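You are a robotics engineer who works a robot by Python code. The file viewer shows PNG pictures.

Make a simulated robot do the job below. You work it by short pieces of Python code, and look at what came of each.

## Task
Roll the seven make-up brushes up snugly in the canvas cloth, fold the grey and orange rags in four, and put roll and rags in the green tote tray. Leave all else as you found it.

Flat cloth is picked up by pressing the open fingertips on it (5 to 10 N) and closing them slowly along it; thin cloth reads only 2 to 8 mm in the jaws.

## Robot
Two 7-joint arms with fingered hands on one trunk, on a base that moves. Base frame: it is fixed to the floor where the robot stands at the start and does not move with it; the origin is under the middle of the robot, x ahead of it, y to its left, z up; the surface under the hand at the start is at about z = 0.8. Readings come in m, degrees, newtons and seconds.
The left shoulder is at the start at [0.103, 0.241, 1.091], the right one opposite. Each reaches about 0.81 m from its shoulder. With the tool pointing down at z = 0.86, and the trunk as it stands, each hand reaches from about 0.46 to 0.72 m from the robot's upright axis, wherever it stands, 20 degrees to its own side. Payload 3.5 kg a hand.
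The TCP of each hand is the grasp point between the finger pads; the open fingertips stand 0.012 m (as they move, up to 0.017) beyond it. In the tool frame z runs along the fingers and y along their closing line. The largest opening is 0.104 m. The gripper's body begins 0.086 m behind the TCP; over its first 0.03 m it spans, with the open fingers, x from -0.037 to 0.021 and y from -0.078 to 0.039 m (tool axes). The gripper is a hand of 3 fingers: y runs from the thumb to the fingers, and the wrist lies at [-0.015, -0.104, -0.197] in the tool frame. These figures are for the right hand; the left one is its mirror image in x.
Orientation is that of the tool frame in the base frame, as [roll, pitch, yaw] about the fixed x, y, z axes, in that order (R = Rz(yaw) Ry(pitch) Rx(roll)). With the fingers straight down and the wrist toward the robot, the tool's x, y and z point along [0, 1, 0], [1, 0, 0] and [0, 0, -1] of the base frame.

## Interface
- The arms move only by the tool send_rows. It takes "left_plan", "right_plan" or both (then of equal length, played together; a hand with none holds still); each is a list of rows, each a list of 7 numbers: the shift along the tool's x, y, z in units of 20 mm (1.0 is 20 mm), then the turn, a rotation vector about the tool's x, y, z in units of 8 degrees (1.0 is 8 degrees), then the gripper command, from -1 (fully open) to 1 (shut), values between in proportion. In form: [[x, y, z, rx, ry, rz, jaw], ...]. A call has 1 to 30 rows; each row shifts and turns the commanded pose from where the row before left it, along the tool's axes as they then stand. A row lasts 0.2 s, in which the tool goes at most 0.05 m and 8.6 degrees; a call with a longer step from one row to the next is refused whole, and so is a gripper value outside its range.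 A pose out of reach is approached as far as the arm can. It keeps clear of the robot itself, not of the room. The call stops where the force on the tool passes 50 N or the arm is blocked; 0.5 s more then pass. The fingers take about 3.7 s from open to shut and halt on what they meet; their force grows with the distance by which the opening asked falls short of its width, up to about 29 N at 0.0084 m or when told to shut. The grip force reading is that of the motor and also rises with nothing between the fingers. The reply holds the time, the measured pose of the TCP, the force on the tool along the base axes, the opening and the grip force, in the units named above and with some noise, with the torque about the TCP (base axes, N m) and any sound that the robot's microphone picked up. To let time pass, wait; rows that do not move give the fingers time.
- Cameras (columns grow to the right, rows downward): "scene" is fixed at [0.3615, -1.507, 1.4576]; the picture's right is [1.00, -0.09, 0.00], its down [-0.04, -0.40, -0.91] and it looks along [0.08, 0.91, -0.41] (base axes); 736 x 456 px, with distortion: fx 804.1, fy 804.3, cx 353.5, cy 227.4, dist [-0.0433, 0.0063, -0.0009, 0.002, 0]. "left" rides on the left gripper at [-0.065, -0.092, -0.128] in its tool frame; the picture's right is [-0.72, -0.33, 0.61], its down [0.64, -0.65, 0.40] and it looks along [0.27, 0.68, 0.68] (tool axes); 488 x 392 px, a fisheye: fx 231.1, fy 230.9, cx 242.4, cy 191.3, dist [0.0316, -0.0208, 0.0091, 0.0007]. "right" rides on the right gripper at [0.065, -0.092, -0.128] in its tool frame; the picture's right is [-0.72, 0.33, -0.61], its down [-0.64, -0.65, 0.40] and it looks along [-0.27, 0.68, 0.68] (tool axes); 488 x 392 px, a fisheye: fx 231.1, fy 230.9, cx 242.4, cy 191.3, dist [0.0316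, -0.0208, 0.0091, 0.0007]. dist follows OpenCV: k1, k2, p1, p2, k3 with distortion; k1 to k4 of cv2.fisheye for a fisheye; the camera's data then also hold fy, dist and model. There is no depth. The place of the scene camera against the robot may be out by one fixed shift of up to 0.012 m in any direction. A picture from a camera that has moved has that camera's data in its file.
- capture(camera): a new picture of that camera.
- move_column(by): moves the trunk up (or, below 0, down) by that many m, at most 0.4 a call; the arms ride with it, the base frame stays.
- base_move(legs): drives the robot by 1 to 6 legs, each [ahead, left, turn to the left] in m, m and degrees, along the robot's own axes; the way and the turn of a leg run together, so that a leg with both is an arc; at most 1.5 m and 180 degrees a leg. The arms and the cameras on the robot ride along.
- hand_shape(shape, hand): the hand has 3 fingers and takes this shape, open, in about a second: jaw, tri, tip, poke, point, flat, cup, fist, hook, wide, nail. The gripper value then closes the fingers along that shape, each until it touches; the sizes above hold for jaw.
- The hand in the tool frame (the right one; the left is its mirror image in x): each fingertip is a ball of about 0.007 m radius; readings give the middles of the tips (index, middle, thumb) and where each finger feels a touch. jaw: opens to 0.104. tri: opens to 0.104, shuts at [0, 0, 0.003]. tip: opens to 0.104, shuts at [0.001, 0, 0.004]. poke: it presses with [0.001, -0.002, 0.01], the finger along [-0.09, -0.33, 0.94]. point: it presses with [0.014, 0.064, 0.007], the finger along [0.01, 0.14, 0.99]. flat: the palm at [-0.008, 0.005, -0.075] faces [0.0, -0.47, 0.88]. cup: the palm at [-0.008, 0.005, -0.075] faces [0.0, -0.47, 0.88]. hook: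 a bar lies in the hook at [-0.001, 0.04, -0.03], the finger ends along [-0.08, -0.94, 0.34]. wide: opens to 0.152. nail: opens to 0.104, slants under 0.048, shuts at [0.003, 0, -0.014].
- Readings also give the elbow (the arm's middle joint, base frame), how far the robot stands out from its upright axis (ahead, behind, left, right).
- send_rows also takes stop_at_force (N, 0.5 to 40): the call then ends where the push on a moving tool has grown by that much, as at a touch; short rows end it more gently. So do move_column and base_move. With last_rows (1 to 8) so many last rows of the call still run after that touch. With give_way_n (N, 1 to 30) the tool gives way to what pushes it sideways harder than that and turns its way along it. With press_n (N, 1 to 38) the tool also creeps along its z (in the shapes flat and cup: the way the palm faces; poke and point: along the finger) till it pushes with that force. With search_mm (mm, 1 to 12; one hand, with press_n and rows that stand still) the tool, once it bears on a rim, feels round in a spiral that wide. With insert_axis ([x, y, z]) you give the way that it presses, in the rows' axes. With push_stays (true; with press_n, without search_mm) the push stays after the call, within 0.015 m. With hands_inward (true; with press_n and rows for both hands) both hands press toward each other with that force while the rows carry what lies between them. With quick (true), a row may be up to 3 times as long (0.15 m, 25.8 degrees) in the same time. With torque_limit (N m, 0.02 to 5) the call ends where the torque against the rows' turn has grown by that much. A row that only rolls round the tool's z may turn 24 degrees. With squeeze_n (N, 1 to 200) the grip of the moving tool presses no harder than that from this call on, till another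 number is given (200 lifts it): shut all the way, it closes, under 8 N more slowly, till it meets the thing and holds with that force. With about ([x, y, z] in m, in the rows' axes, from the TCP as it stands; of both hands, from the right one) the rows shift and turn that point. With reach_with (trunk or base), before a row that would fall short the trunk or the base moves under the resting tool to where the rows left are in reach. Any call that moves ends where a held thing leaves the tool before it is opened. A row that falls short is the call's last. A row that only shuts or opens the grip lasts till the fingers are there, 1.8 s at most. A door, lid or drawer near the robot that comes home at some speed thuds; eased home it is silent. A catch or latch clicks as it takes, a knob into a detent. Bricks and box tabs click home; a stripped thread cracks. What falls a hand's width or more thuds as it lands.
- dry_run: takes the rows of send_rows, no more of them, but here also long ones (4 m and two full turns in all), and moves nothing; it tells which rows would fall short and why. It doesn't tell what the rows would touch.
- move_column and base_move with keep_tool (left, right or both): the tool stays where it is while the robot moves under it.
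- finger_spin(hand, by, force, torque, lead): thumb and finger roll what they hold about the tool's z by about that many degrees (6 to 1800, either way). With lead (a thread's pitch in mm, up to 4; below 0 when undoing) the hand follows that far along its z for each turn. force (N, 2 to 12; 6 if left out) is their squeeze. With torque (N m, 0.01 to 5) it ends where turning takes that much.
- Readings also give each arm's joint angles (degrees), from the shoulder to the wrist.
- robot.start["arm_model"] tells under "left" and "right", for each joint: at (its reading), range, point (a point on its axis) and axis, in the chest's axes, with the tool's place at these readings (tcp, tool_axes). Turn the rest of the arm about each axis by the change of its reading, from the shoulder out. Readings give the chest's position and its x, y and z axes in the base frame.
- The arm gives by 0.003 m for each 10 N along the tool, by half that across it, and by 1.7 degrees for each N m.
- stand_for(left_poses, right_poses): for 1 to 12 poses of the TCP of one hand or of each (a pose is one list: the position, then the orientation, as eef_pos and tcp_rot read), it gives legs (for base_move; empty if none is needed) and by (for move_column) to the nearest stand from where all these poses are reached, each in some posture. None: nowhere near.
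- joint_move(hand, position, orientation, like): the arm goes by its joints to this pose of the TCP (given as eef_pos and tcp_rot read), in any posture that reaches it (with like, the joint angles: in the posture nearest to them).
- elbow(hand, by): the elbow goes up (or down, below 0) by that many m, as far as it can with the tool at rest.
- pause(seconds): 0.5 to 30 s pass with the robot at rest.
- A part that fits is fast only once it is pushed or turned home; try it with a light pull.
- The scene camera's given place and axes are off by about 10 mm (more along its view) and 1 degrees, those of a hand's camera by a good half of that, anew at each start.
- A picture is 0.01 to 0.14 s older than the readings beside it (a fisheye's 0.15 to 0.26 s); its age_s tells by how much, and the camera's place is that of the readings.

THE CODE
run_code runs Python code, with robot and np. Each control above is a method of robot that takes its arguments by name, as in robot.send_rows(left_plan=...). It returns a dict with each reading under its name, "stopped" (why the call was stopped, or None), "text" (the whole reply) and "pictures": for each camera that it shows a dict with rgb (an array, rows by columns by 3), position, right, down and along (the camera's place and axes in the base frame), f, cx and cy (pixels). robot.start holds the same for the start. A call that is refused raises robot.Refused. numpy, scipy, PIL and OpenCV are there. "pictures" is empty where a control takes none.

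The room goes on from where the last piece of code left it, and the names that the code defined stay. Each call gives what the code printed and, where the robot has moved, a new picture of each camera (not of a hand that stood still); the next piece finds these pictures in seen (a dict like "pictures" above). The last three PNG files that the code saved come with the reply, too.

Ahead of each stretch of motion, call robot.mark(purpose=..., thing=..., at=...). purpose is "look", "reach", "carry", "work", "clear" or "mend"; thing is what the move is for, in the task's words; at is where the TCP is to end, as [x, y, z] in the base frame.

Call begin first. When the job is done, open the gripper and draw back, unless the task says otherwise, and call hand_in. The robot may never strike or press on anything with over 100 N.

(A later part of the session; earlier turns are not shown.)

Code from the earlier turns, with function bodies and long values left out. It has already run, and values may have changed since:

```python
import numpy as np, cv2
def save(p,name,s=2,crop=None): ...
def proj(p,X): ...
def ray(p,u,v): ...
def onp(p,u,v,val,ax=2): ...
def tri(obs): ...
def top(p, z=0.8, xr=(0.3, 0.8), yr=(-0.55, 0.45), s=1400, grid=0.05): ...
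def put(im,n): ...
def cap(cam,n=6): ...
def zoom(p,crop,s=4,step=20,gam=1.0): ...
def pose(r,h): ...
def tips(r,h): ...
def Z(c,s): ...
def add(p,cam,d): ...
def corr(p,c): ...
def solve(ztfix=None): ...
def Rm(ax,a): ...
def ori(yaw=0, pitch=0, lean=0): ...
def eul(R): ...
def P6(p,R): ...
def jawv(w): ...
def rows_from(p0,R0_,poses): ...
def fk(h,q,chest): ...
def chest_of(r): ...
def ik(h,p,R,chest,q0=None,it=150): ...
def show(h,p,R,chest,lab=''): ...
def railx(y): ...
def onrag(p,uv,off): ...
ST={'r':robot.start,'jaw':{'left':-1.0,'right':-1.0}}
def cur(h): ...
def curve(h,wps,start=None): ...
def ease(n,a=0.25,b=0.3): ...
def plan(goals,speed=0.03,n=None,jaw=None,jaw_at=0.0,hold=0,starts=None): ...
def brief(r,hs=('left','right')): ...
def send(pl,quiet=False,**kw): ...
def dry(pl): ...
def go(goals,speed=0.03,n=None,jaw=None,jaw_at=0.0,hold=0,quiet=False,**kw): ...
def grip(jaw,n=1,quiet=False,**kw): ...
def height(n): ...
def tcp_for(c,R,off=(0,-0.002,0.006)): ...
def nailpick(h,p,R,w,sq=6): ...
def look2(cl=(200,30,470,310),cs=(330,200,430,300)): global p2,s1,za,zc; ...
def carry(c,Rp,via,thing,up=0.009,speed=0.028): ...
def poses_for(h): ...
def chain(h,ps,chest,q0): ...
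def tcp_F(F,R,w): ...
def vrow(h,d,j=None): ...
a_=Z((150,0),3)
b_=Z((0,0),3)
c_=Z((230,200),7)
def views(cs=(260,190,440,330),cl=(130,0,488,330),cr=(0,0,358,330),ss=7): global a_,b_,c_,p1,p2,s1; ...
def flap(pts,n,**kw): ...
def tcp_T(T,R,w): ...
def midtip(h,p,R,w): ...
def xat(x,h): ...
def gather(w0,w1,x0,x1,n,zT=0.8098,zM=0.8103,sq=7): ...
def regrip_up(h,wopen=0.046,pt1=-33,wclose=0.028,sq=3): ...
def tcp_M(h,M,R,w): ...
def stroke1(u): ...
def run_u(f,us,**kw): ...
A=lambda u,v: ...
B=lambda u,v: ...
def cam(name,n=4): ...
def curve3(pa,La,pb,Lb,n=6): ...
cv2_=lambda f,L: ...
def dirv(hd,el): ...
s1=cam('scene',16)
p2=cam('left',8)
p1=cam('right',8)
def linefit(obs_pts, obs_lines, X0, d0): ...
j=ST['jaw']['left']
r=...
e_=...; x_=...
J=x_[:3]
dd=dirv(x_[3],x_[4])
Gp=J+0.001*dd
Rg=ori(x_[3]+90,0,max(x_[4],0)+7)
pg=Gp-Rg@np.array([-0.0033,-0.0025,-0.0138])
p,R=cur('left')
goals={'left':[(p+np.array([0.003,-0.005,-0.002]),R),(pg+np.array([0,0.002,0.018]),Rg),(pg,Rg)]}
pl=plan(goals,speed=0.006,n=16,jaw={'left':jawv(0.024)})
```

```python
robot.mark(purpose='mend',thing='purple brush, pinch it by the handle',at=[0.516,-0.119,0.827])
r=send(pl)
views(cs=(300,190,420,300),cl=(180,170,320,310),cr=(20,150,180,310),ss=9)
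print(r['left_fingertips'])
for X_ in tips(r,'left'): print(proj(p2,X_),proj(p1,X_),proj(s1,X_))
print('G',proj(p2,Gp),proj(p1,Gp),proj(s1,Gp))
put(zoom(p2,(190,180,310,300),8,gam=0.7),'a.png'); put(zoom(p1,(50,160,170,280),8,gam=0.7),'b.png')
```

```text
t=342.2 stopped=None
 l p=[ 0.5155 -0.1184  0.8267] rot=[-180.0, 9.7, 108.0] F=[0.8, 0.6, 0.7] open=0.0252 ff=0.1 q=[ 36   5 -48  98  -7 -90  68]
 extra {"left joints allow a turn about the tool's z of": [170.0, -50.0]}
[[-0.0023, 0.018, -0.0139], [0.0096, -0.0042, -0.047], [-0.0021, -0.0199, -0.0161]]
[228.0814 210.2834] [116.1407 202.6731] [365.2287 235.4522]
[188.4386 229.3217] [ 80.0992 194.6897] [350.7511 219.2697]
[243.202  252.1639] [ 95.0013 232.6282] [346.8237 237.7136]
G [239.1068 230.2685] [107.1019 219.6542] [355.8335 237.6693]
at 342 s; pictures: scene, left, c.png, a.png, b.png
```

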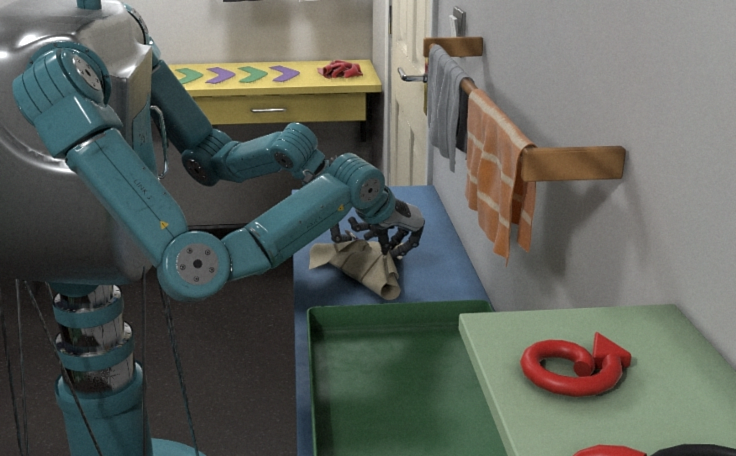

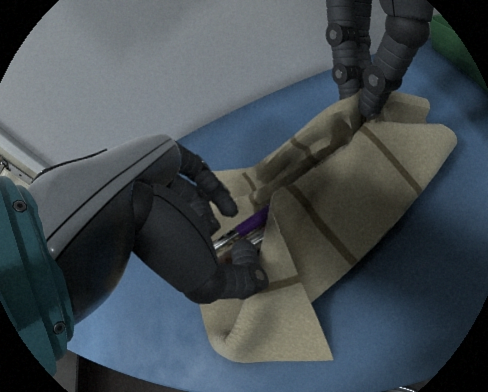

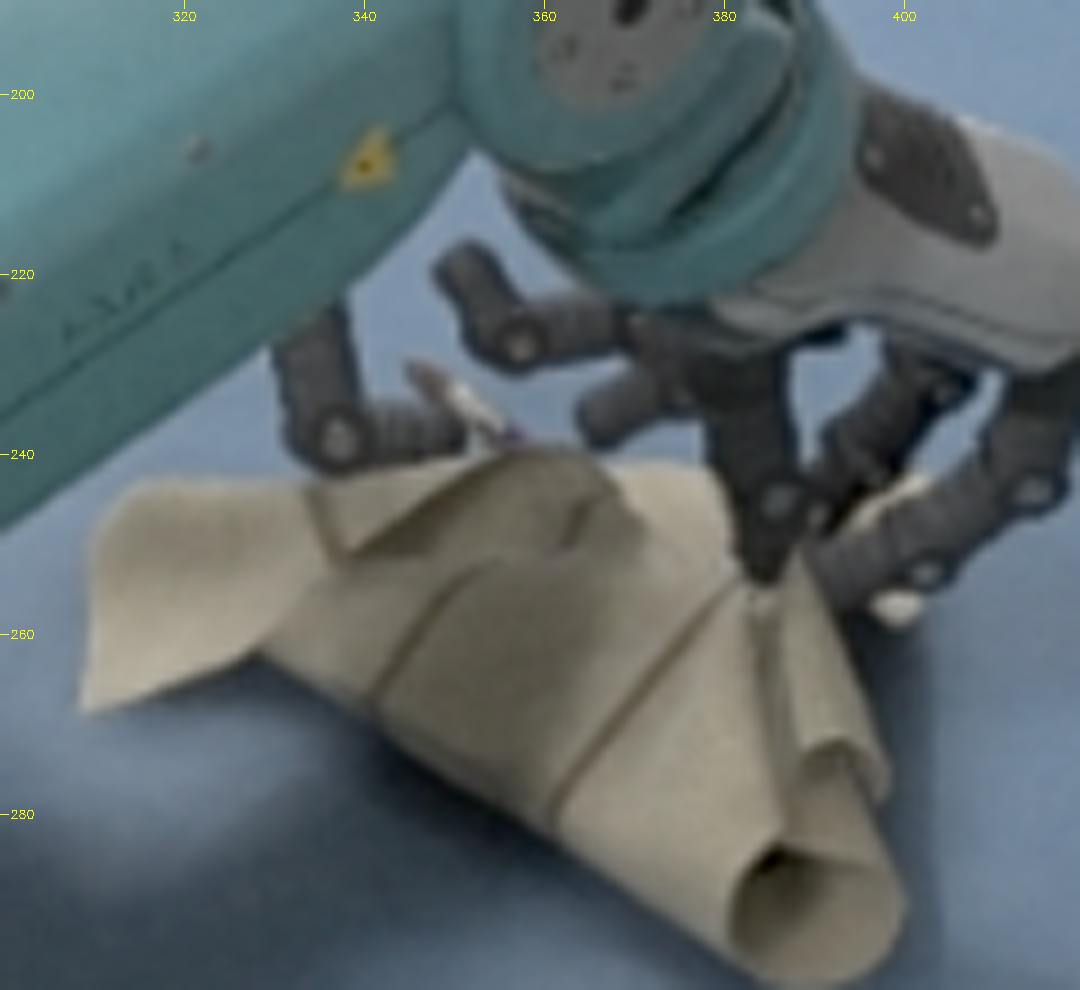

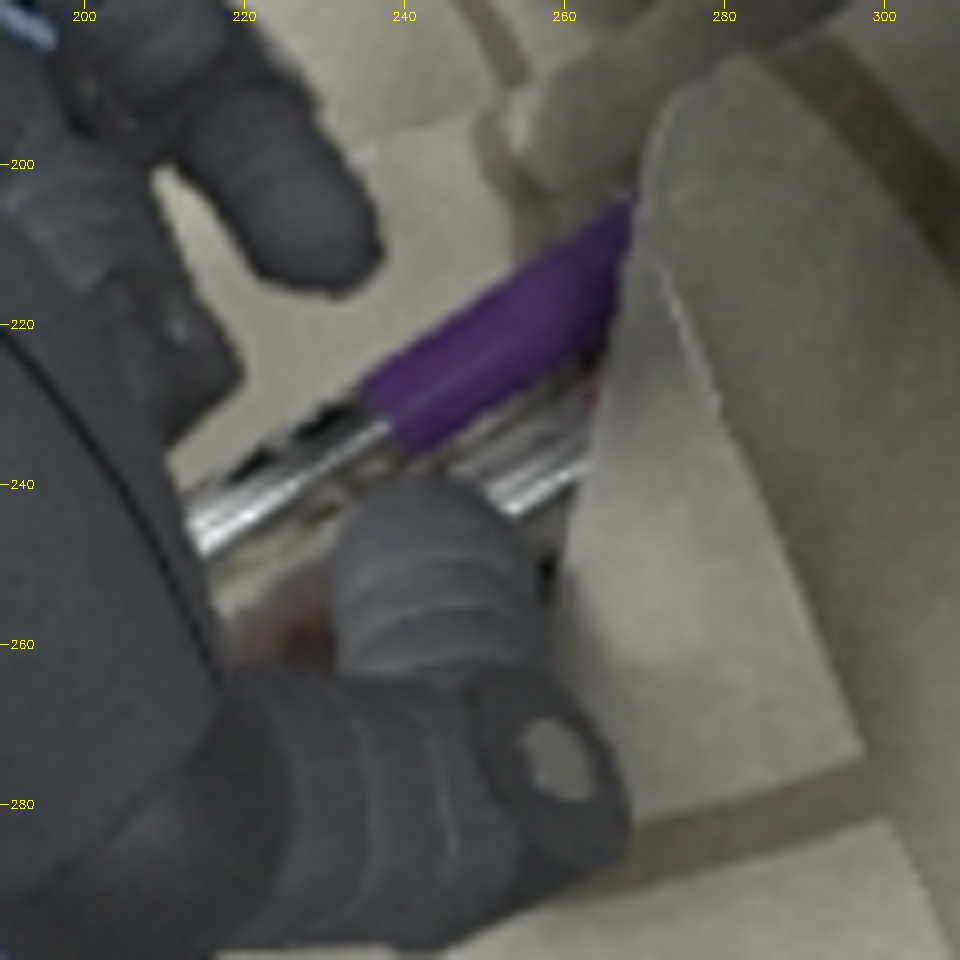

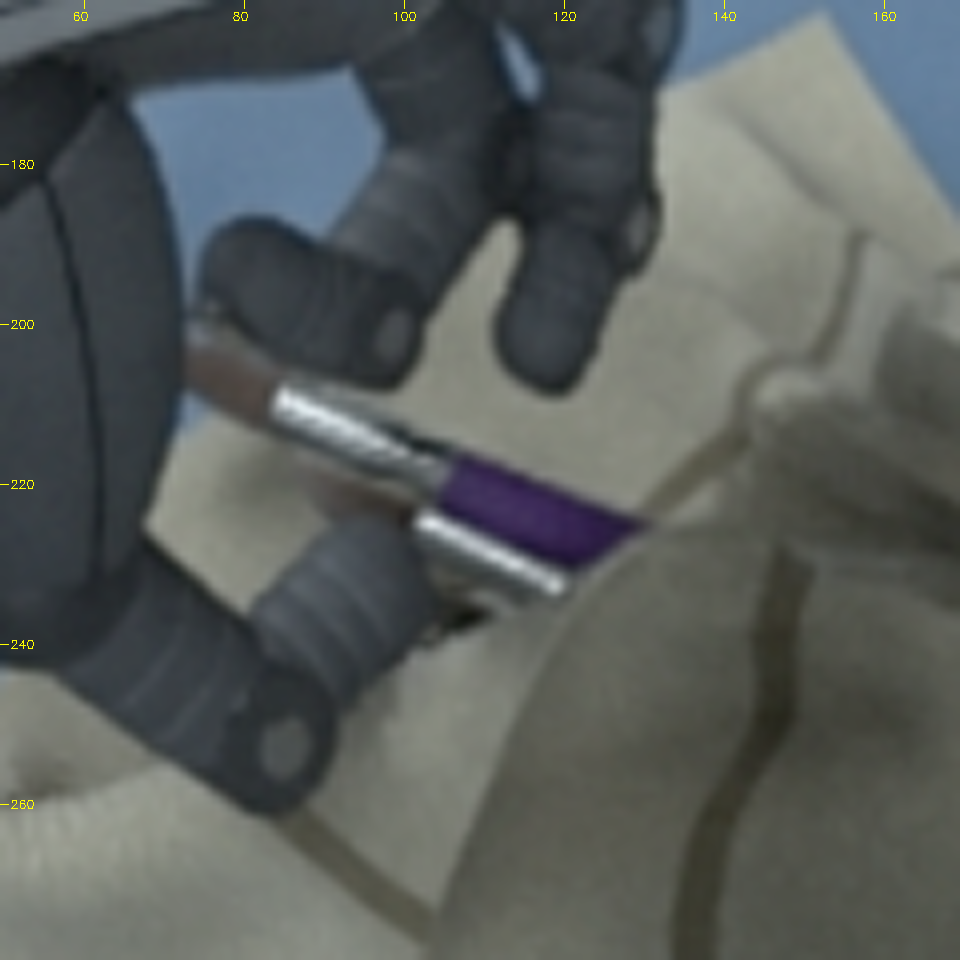

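```python
j=ST['jaw']['left']
r=send({'left_plan':[[-0.25,0,0.055,0,0,0,j]]+[[0,0,0,0,0,0,1]]*6},squeeze_n=16)
print(r['left_fingertips'])
F0L=np.array(r['left_mean force']); F0R=np.array(r['right_mean force'])
v=-dd
if r['left_opening']>0.002:
    robot.mark(purpose='mend',thing='purple brush, draw it out of the cloth',at=[0.505,-0.085,0.826])
    for k in range(2):
        r=send({'left_plan':[vrow('left',v*0.002,1)]*3+[[0,0,0,0,0,0,1]]*3},quiet=True)
        print(k,r['stopped'],r['left_opening'],r['left_finger_force'],r.get('left_touch'),np.round(np.array(r['left_mean force'])-F0L,2),np.round(np.array(r['right_mean force'])-F0R,2))
        if r['stopped'] or r['left_opening']<0.002: break
views(cs=(300,190,420,300),cl=(160,60,440,340),cr=(0,100,280,380),ss=9)
```

```text
t=345.0 stopped=None
 l p=[ 0.5176 -0.1241  0.8267] rot=[-180.0, 9.7, 108.0] F=[-0.1, 1.2, 0.4] open=0.0000 ff=15.9 q=[ 36   4 -48  97  -7 -90  69]
 extra {'left_mean force': [0.17, 0.99, 0.34], 'left_touch': [[0.0016, 0.0014, -0.0068], None, [0.0008, -0.0085, -0.0064]], 'right_mean force': [0.83, 0.43, 0.28], "left joints allow a turn about the tool's z of": [170.0, -50.0]}
[[-0.0042, 0.0061, -0.0115], [0.0087, -0.0026, -0.0564], [-0.0023, -0.0134, -0.0141]]
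at 346 s; pictures: scene, left, a.png, b.png, c.png
```

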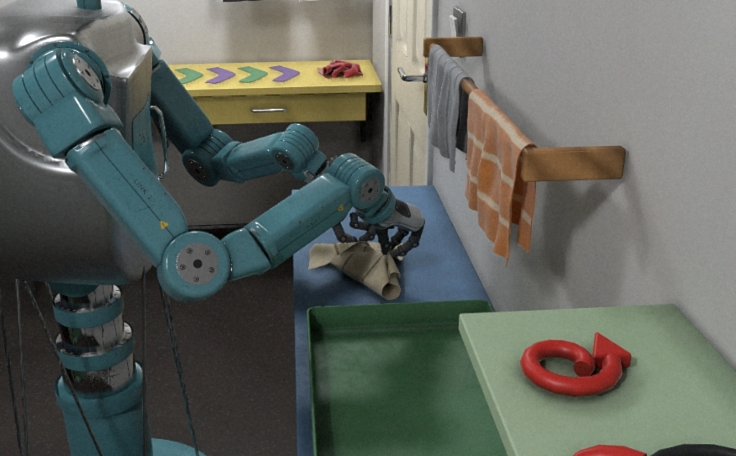

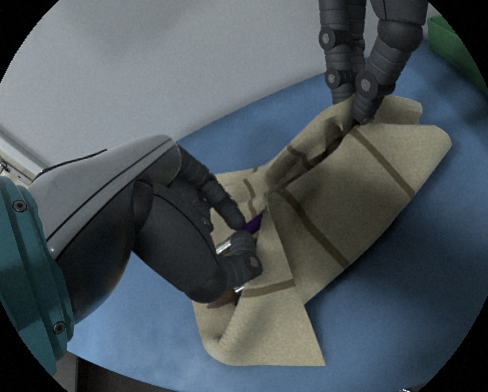

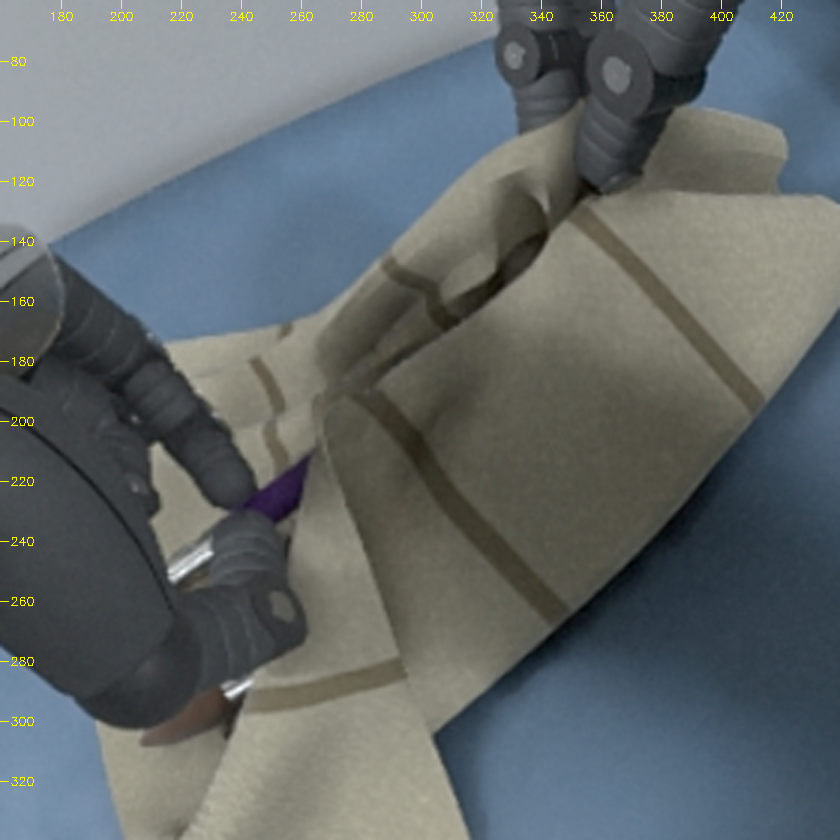

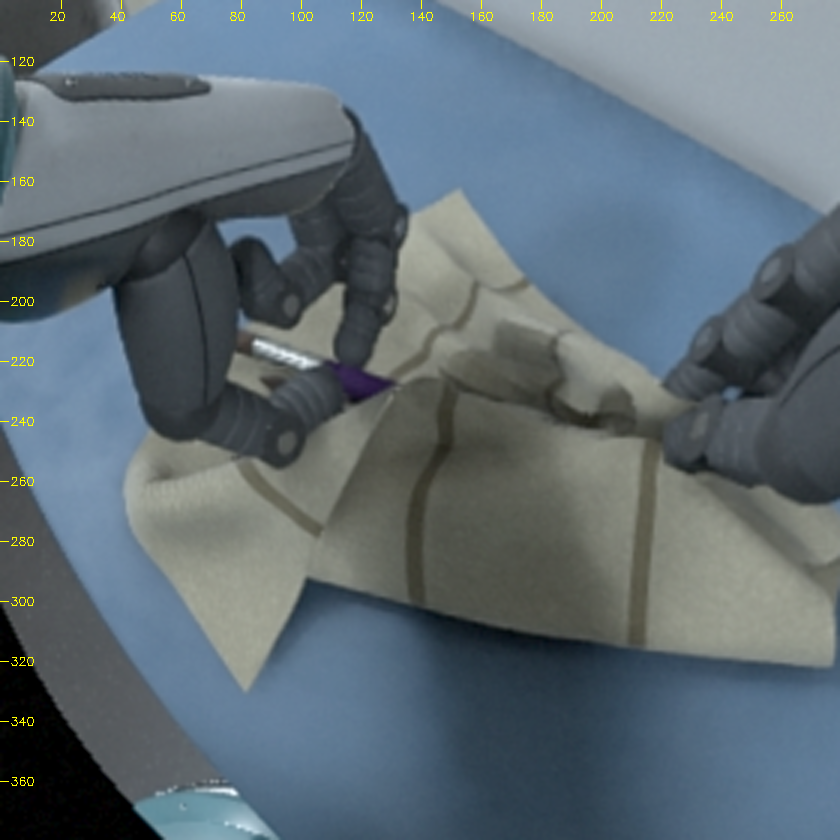

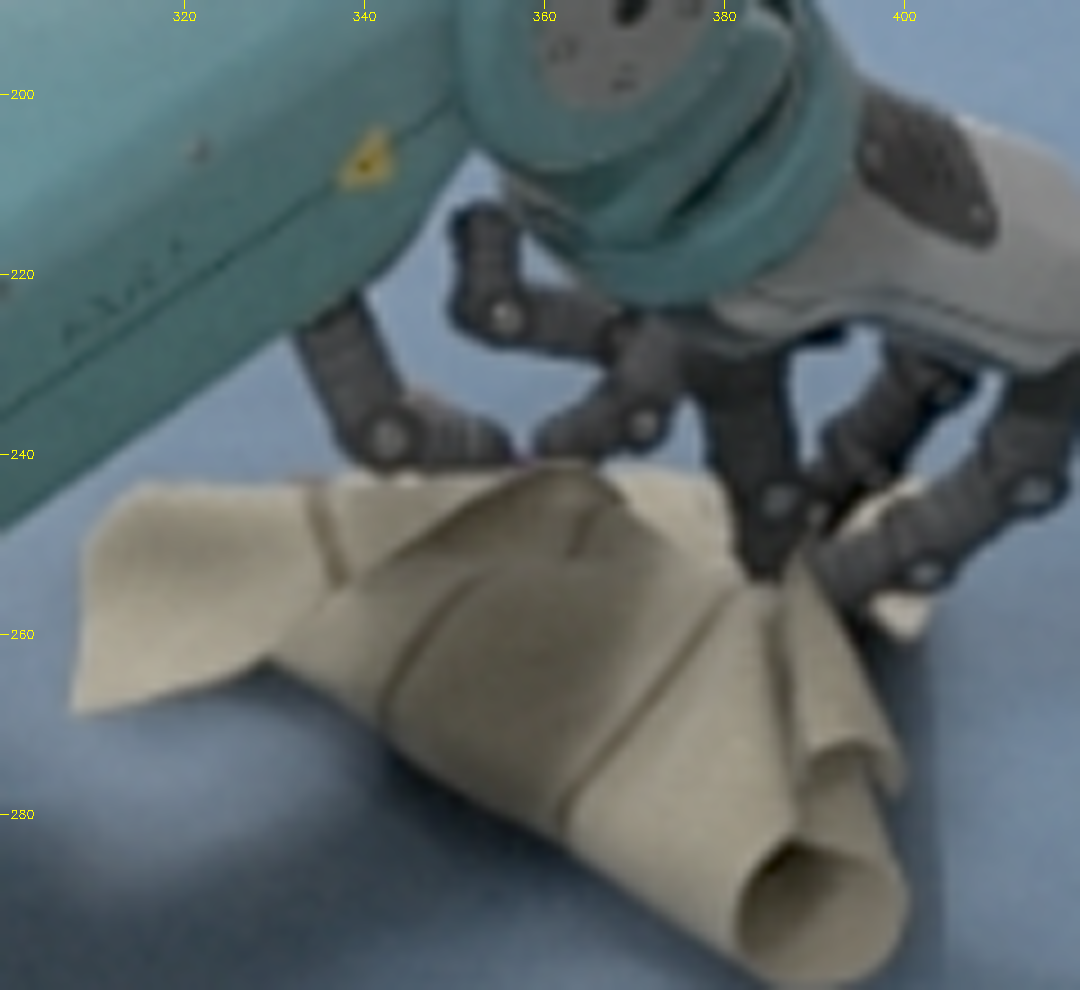

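```python
views((300,190,420,300),(160,60,440,340),(0,100,280,380),9)
print(brief(ST['r']))
```

```text
t=345.0 stopped=None
 l p=[ 0.5176 -0.1241  0.8267] rot=[-180.0, 9.7, 108.0] F=[-0.1, 1.2, 0.4] open=0.0000 ff=15.9 q=[ 36   4 -48  97  -7 -90  69]
 r p=[ 0.5611 -0.2295  0.8677] rot=[-176.7, -27.9, 100.4] F=[0.9, 0.4, 0.6] open=0.0000 ff=12.2 q=[ 40  21 -29  93  45 -69  28]
 extra {'left_mean force': [0.17, 0.99, 0.34], 'left_touch': [[0.0016, 0.0014, -0.0068], None, [0.0008, -0.0085, -0.0064]], 'right_mean force': [0.83, 0.43, 0.28], "left joints allow a turn about the tool's z of": [170.0, -50.0]}
None
at 349 s; pictures: a.png, b.png, c.png
```

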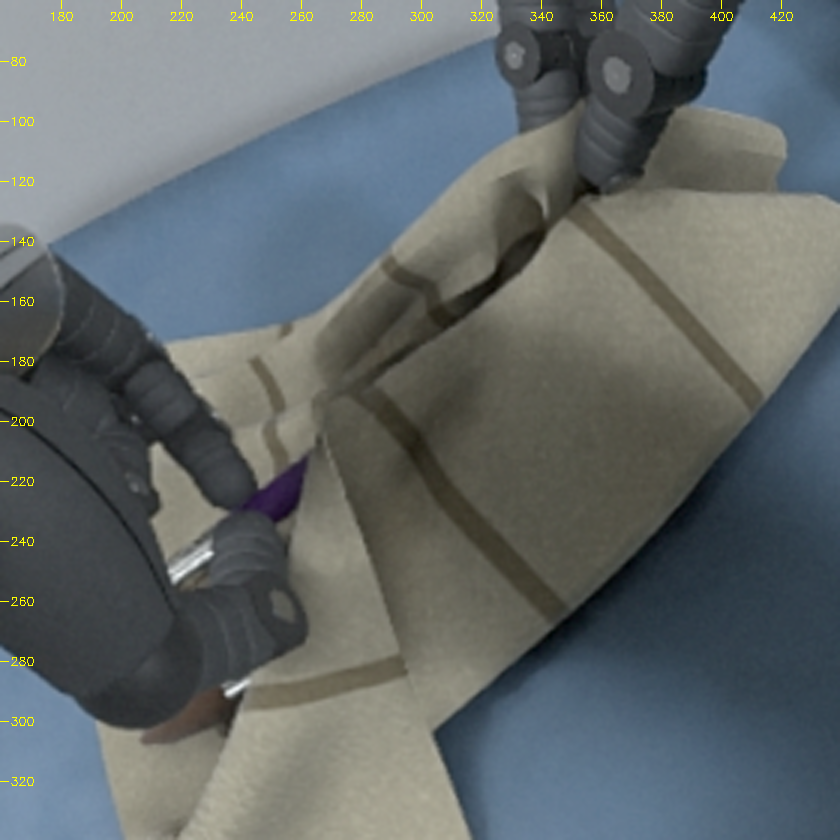

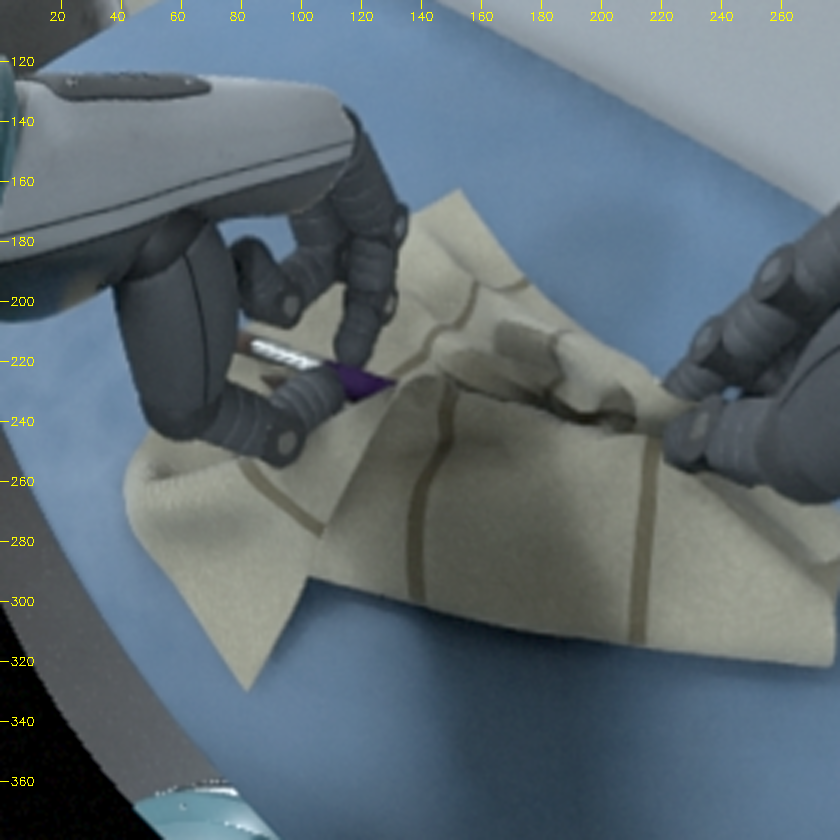

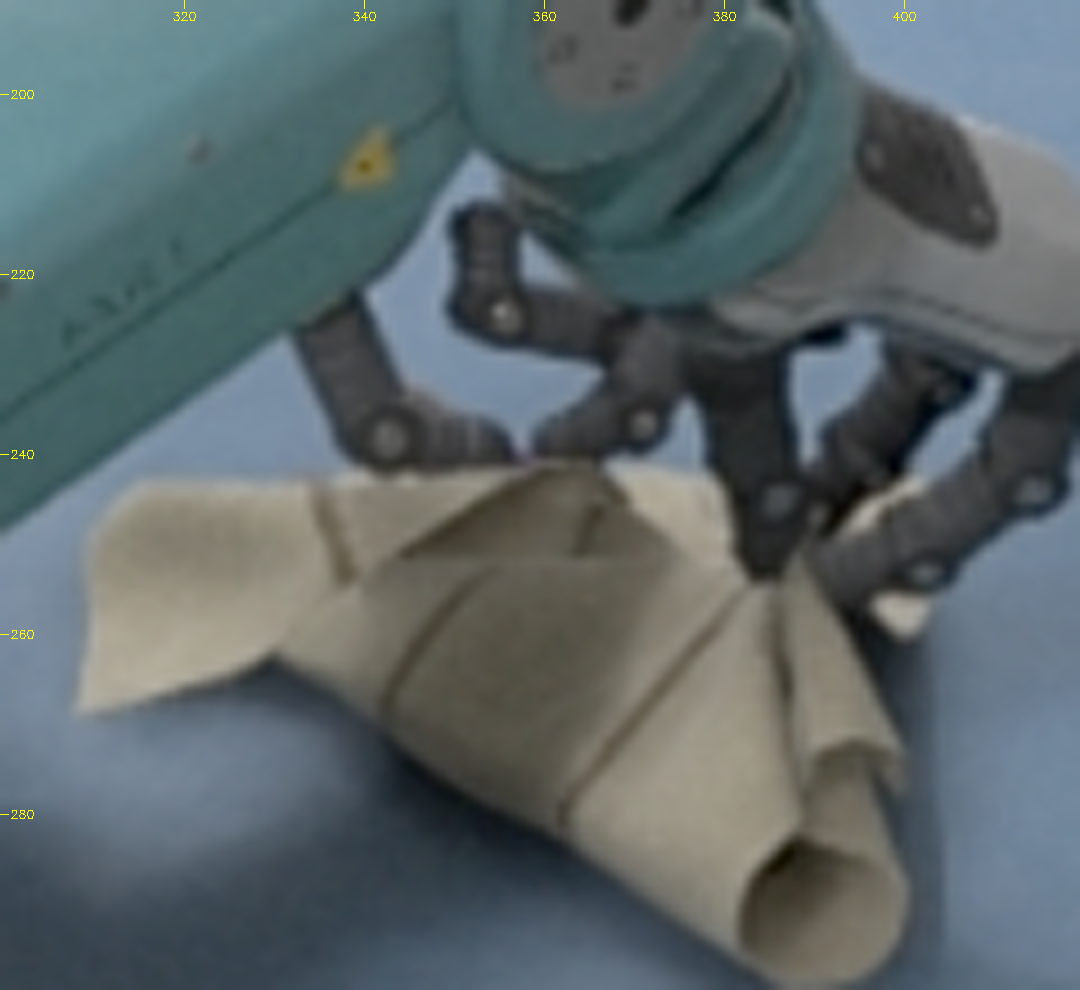

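```python
print(dd,F0L,F0R)
robot.mark(purpose='mend',thing='purple make-up brush',at=[float(a) for a in cur('left')[0]-dd*0.03])
v=-dd
p0=cur('left')[0].copy()
F0L=np.array(ST['r']['left_mean force']);F0R=np.array(ST['r']['right_mean force'])
def step(d,n=3):
    rows=[vrow('left',d)]+[[0,0,0,0,0,0,1.0]]*n
    r=send({'left_plan':rows},quiet=True)
    fl=np.array(r.get('left_mean force',r['left_force']))-F0L
    fr=np.array(r.get('right_mean force',r['right_force']))-F0R
    print('s=%.4f pull=%.1f'%((cur('left')[0]-p0)@v,-fl@v),np.round(fl,1),np.round(fr,1),r['left_opening'],r['left_finger_force'],r.get('left_touch'),r['stopped'])
    return -fl@v,r
for i in range(6):
    f,r=step(v*0.003)
    if r['stopped'] or f>3.5: break
views((300,190,420,300),(160,60,440,340),(0,100,280,380),9)
```

```text
[ 0.3045 -0.9516  0.0426] [0.17 0.99 0.34] [0.83 0.43 0.28]
s=0.0033 pull=0.2 [ 0.3 -0.1  0.3] [0.2 0.2 0.1] 0.0 16.3 [[-0.0001, 0.0009, -0.0067], None, [0.0014, -0.008, -0.0064]] None
s=0.0063 pull=0.5 [ 0.3 -0.5 -0.2] [0.1 0.2 0.2] 0.0 16.2 [[0.0003, 0.0009, -0.0071], None, [0.0014, -0.0071, -0.0068]] None
s=0.0095 pull=1.1 [ 0.2 -1.   0.4] [-0.   0.5  0.1] 0.0 16.3 [[0.0002, 0.0004, -0.0068], None, [0.0018, -0.0086, -0.0065]] None
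s=0.0124 pull=2.0 [ 0.9 -1.8  0. ] [-0.3  1.2 -0.1] 0.0 16.3 [[0.0004, 0.0015, -0.007], None, [0.0012, -0.0081, -0.0069]] None
s=0.0150 pull=3.1 [ 1.4 -2.8  0.5] [-1.1  2.7 -0.1] 0.0 16.2 [[-0.0003, 0.0013, -0.0081], None, [-0.0002, -0.0076, -0.0075]] None
s=0.0174 pull=4.1 [ 1.5 -3.8  0.7] [-1.6  4.1 -0.4] 0.0 15.4 [[0.0009, 0.0009, -0.008], None, [0.0007, -0.0078, -0.0067]] None
at 356 s; pictures: scene, left, a.png, b.png, c.png
```

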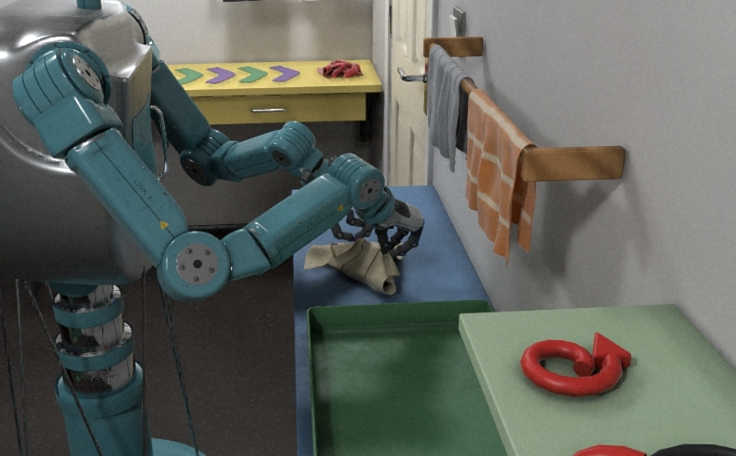

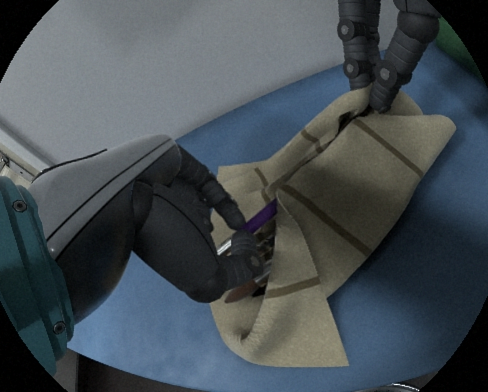

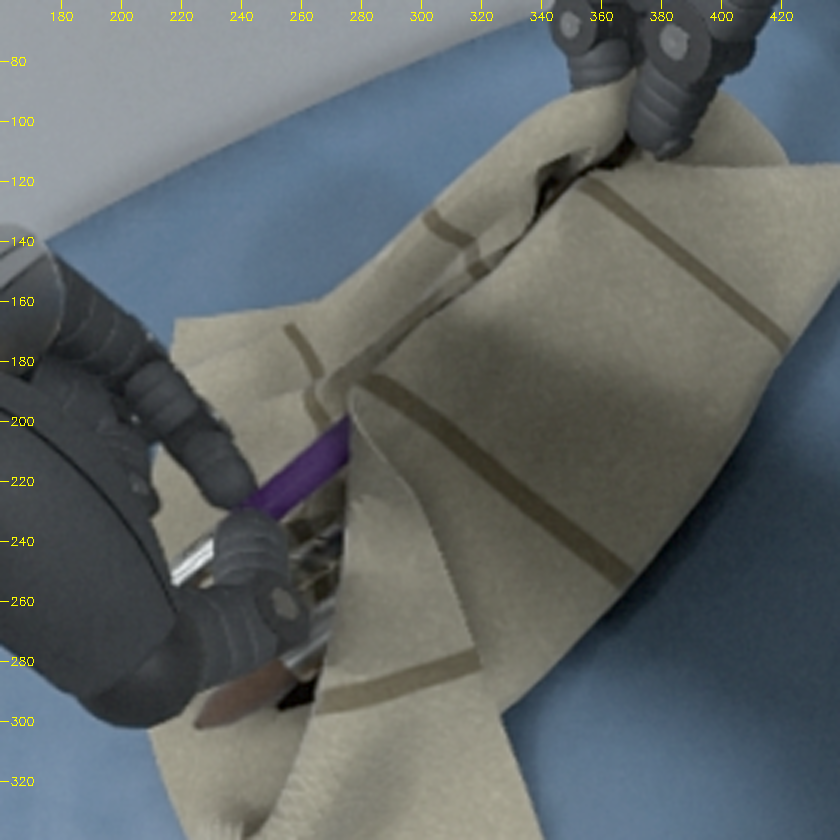

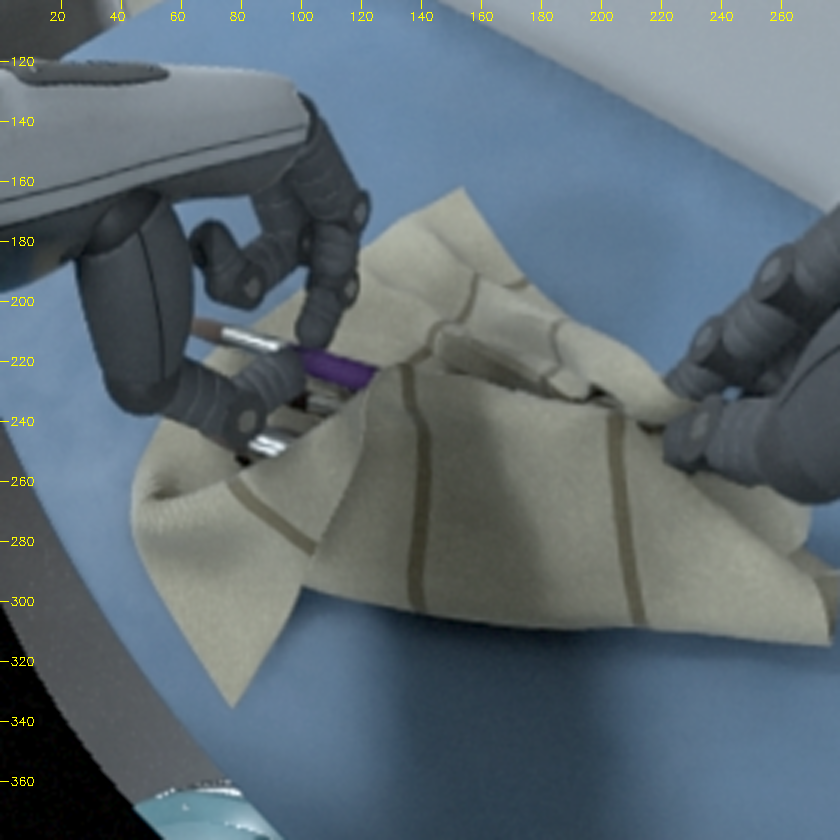

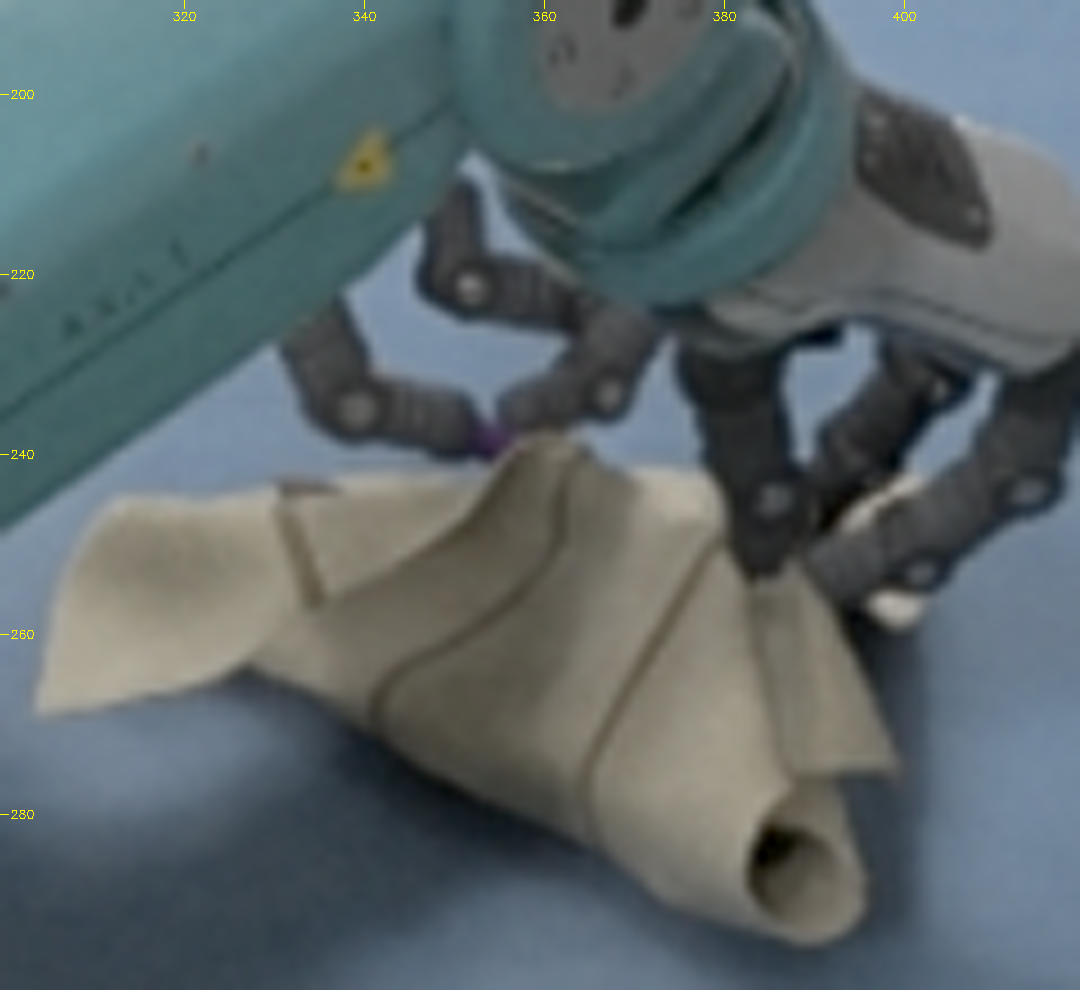

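```python
f=4.1
for i in range(10):
    d=0.002 if f<3.6 else (0.001 if f<4.3 else 0.0)
    f,r=step(v*d,n=5)
    if r['stopped'] or f<0.7: break
views((300,190,420,300),(160,60,440,340),(0,100,280,380),9)
```

```text
s=0.0180 pull=4.8 [ 2.1 -4.3  1.2] [-1.8  4.5 -0.5] 0.0 16.1 [[0.0001, 0.0013, -0.0075], None, [0.0001, -0.0079, -0.0064]] None
s=0.0181 pull=4.7 [ 2.1 -4.2  1.2] [-1.8  4.5 -0.5] 0.0 16.0 [[-0.0002, 0.0003, -0.0084], None, [-0.0001, -0.008, -0.0064]] None
s=0.0181 pull=4.7 [ 2.1 -4.3  1.2] [-1.8  4.5 -0.5] 0.0 16.1 [[0.0002, 0.0009, -0.0075], None, [0.0, -0.0082, -0.0073]] None
s=0.0181 pull=4.7 [ 2.1 -4.2  1.1] [-1.8  4.5 -0.6] 0.0 16.4 [[0.0006, 0.0011, -0.0079], None, [-0.0002, -0.0078, -0.0077]] None
s=0.0181 pull=4.7 [ 2.  -4.2  1.1] [-1.8  4.5 -0.5] 0.0 16.0 [[-0.0001, 0.0008, -0.008], None, [-0.0003, -0.008, -0.0068]] None
s=0.0181 pull=4.6 [ 2.  -4.2  1.1] [-1.8  4.5 -0.5] 0.0 15.9 [[0.0001, 0.0014, -0.0084], None, [0.0005, -0.0081, -0.0069]] None
s=0.0181 pull=4.6 [ 2.1 -4.2  1.1] [-1.8  4.5 -0.6] 0.0 15.6 [[0.0005, 0.0004, -0.008], None, [0.0002, -0.0078, -0.007]] None
s=0.0181 pull=4.6 [ 2.  -4.2  1.1] [-1.8  4.5 -0.6] 0.0 16.4 [[0.0004, 0.0007, -0.0077], None, [-0.0008, -0.0081, -0.0075]] None
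s=0.0181 pull=4.7 [ 2.2 -4.2  1.1] [-1.9  4.6 -0.7] 0.0 15.8 [[0.001, 0.001, -0.008], None, [0.0, -0.0074, -0.0064]] None
s=0.0181 pull=4.8 [ 2.3 -4.2  1.2] [-2.   4.5 -0.8] 0.0004 15.8 [[-0.0004, 0.0012, -0.0078], None, [0.0, -0.0069, -0.0067]] None
at 372 s; pictures: scene, a.png, b.png, c.png
```

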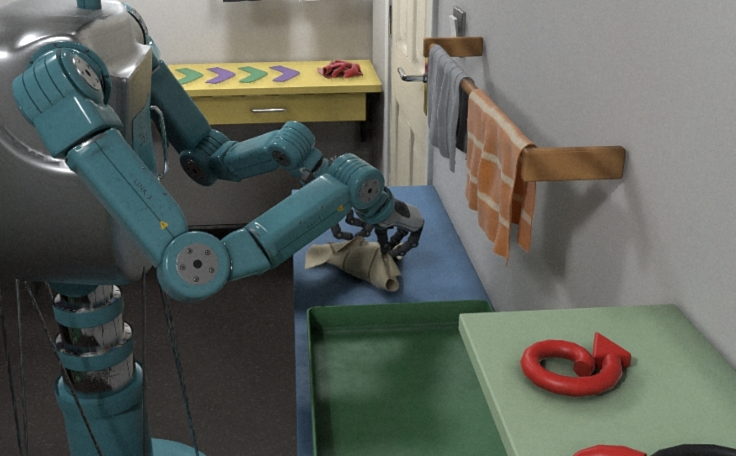

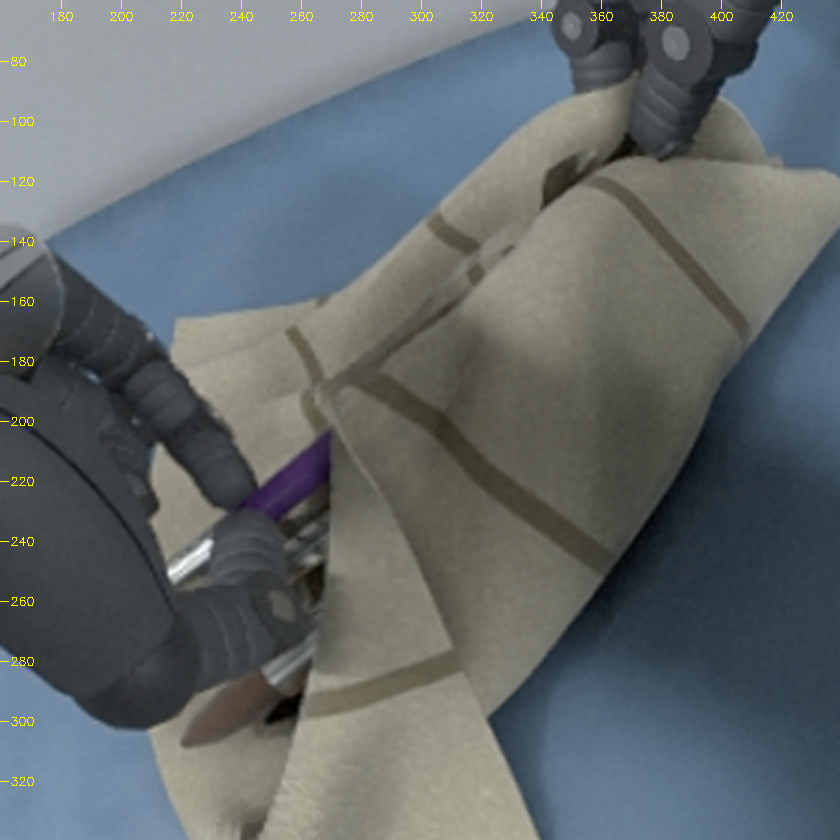

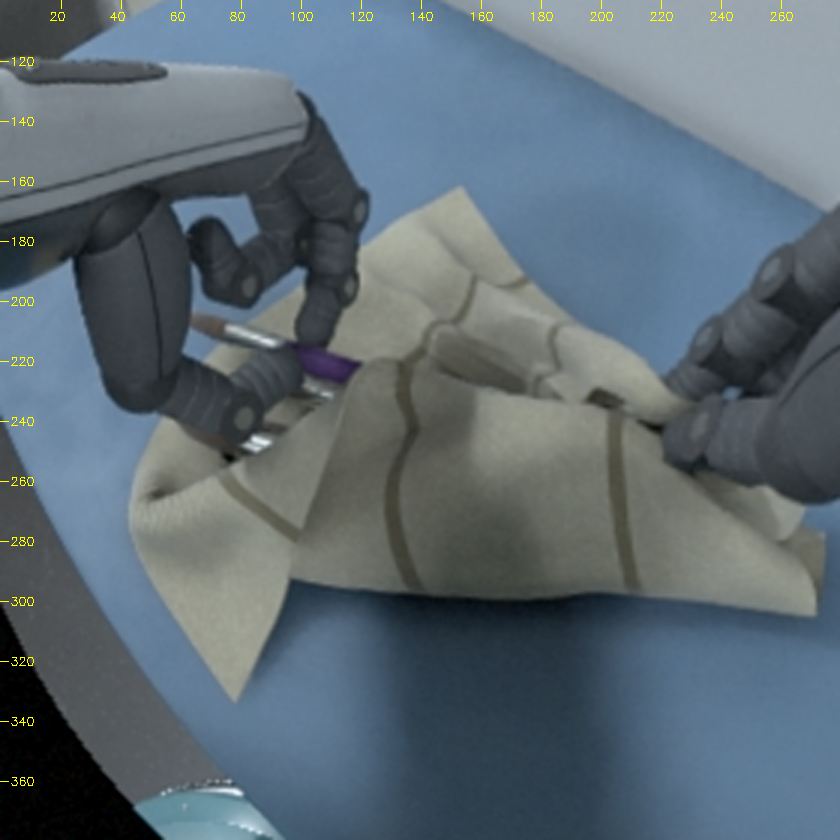

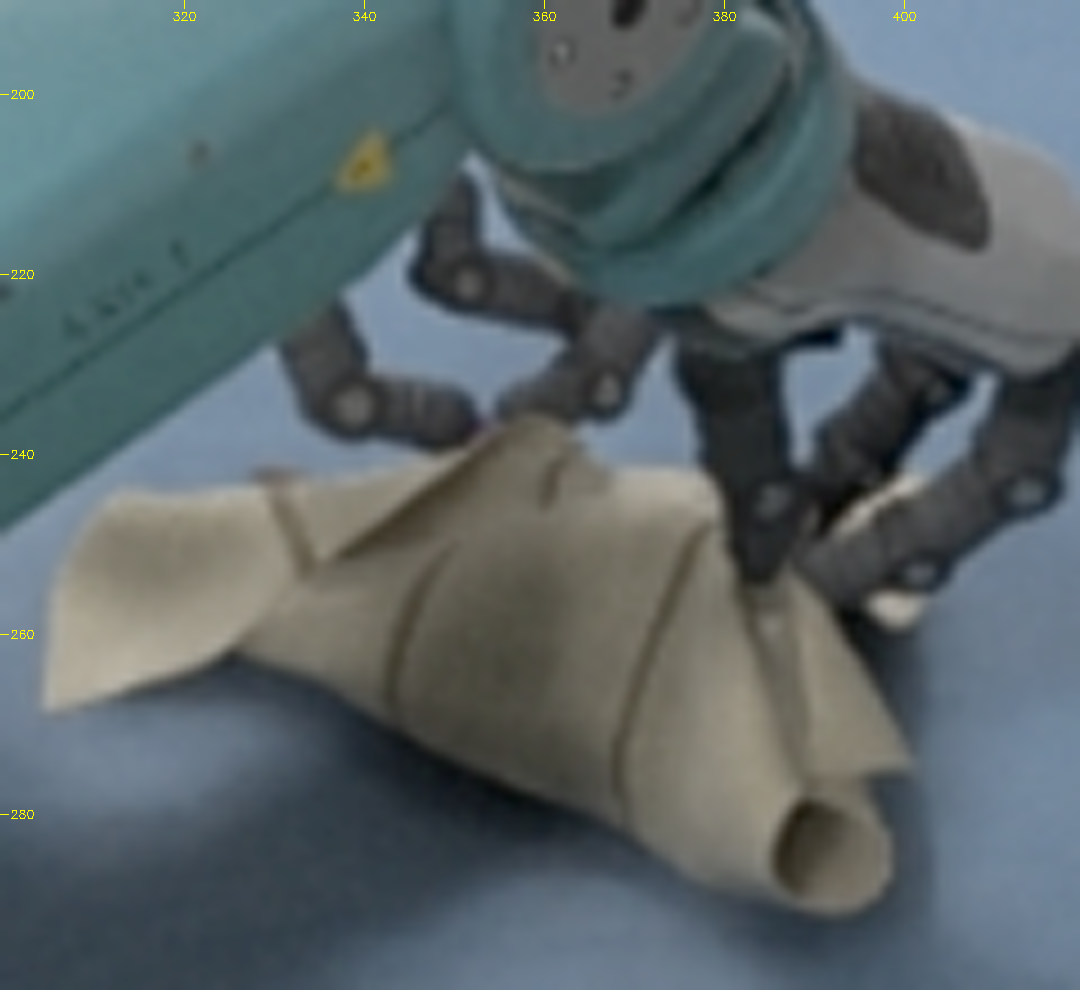

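```python
f=4.7
for i in range(8):
    d=0.0015 if f<6.3 else (0.0008 if f<7 else 0.0)
    f,r=step(v*d,n=3)
    if r['stopped'] or f<0.7: break
views((300,190,420,300),(160,60,440,340),(0,100,280,380),9)
```

```text
s=0.0194 pull=5.6 [ 2.3 -5.1  0.9] [-2.2  5.2 -1. ] 0.0004 16.2 [[-0.0001, 0.0012, -0.008], None, [0.0012, -0.0064, -0.0082]] None
s=0.0205 pull=6.1 [ 2.4 -5.6  0.8] [-2.4  5.8 -1.2] 0.0004 16.2 [[0.0003, 0.0013, -0.0079], None, [0.0003, -0.0075, -0.0089]] None
s=0.0216 pull=7.0 [ 2.7 -6.5  0.7] [-2.6  6.4 -1.3] 0.0004 16.7 [[0.0001, 0.0012, -0.0074], None, [0.0, -0.0078, -0.0076]] None
s=0.0223 pull=7.5 [ 3.  -6.9  0.7] [-2.8  6.9 -1.4] 0.0004 15.8 [[-0.0003, 0.0005, -0.0079], None, [0.0, -0.0075, -0.0075]] None
s=0.0223 pull=7.5 [ 3.  -6.9  0.7] [-2.8  6.8 -1.4] 0.0 15.8 [[0.0003, 0.0007, -0.0075], None, [0.0003, -0.0075, -0.0082]] None
s=0.0231 pull=7.2 [ 2.9 -6.6  0.7] [-2.6  6.6 -1.2] 0.0004 15.8 [[-0.0009, 0.0004, -0.0081], None, [-0.0016, -0.0069, -0.0086]] None
s=0.0231 pull=6.1 [ 2.5 -5.6  0.7] [-2.   5.3 -0.5] 0.0004 15.9 [[-0.0007, 0.0012, -0.0075], None, [-0.0013, -0.0067, -0.009]] None
s=0.0243 pull=7.4 [ 2.7 -6.9  1. ] [-2.5  6.4 -0.7] 0.0004 15.8 [[-0.0017, 0.0006, -0.0079], None, [-0.0016, -0.007, -0.0088]] None
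at 383 s; pictures: scene, left, a.png, b.png, c.png
```

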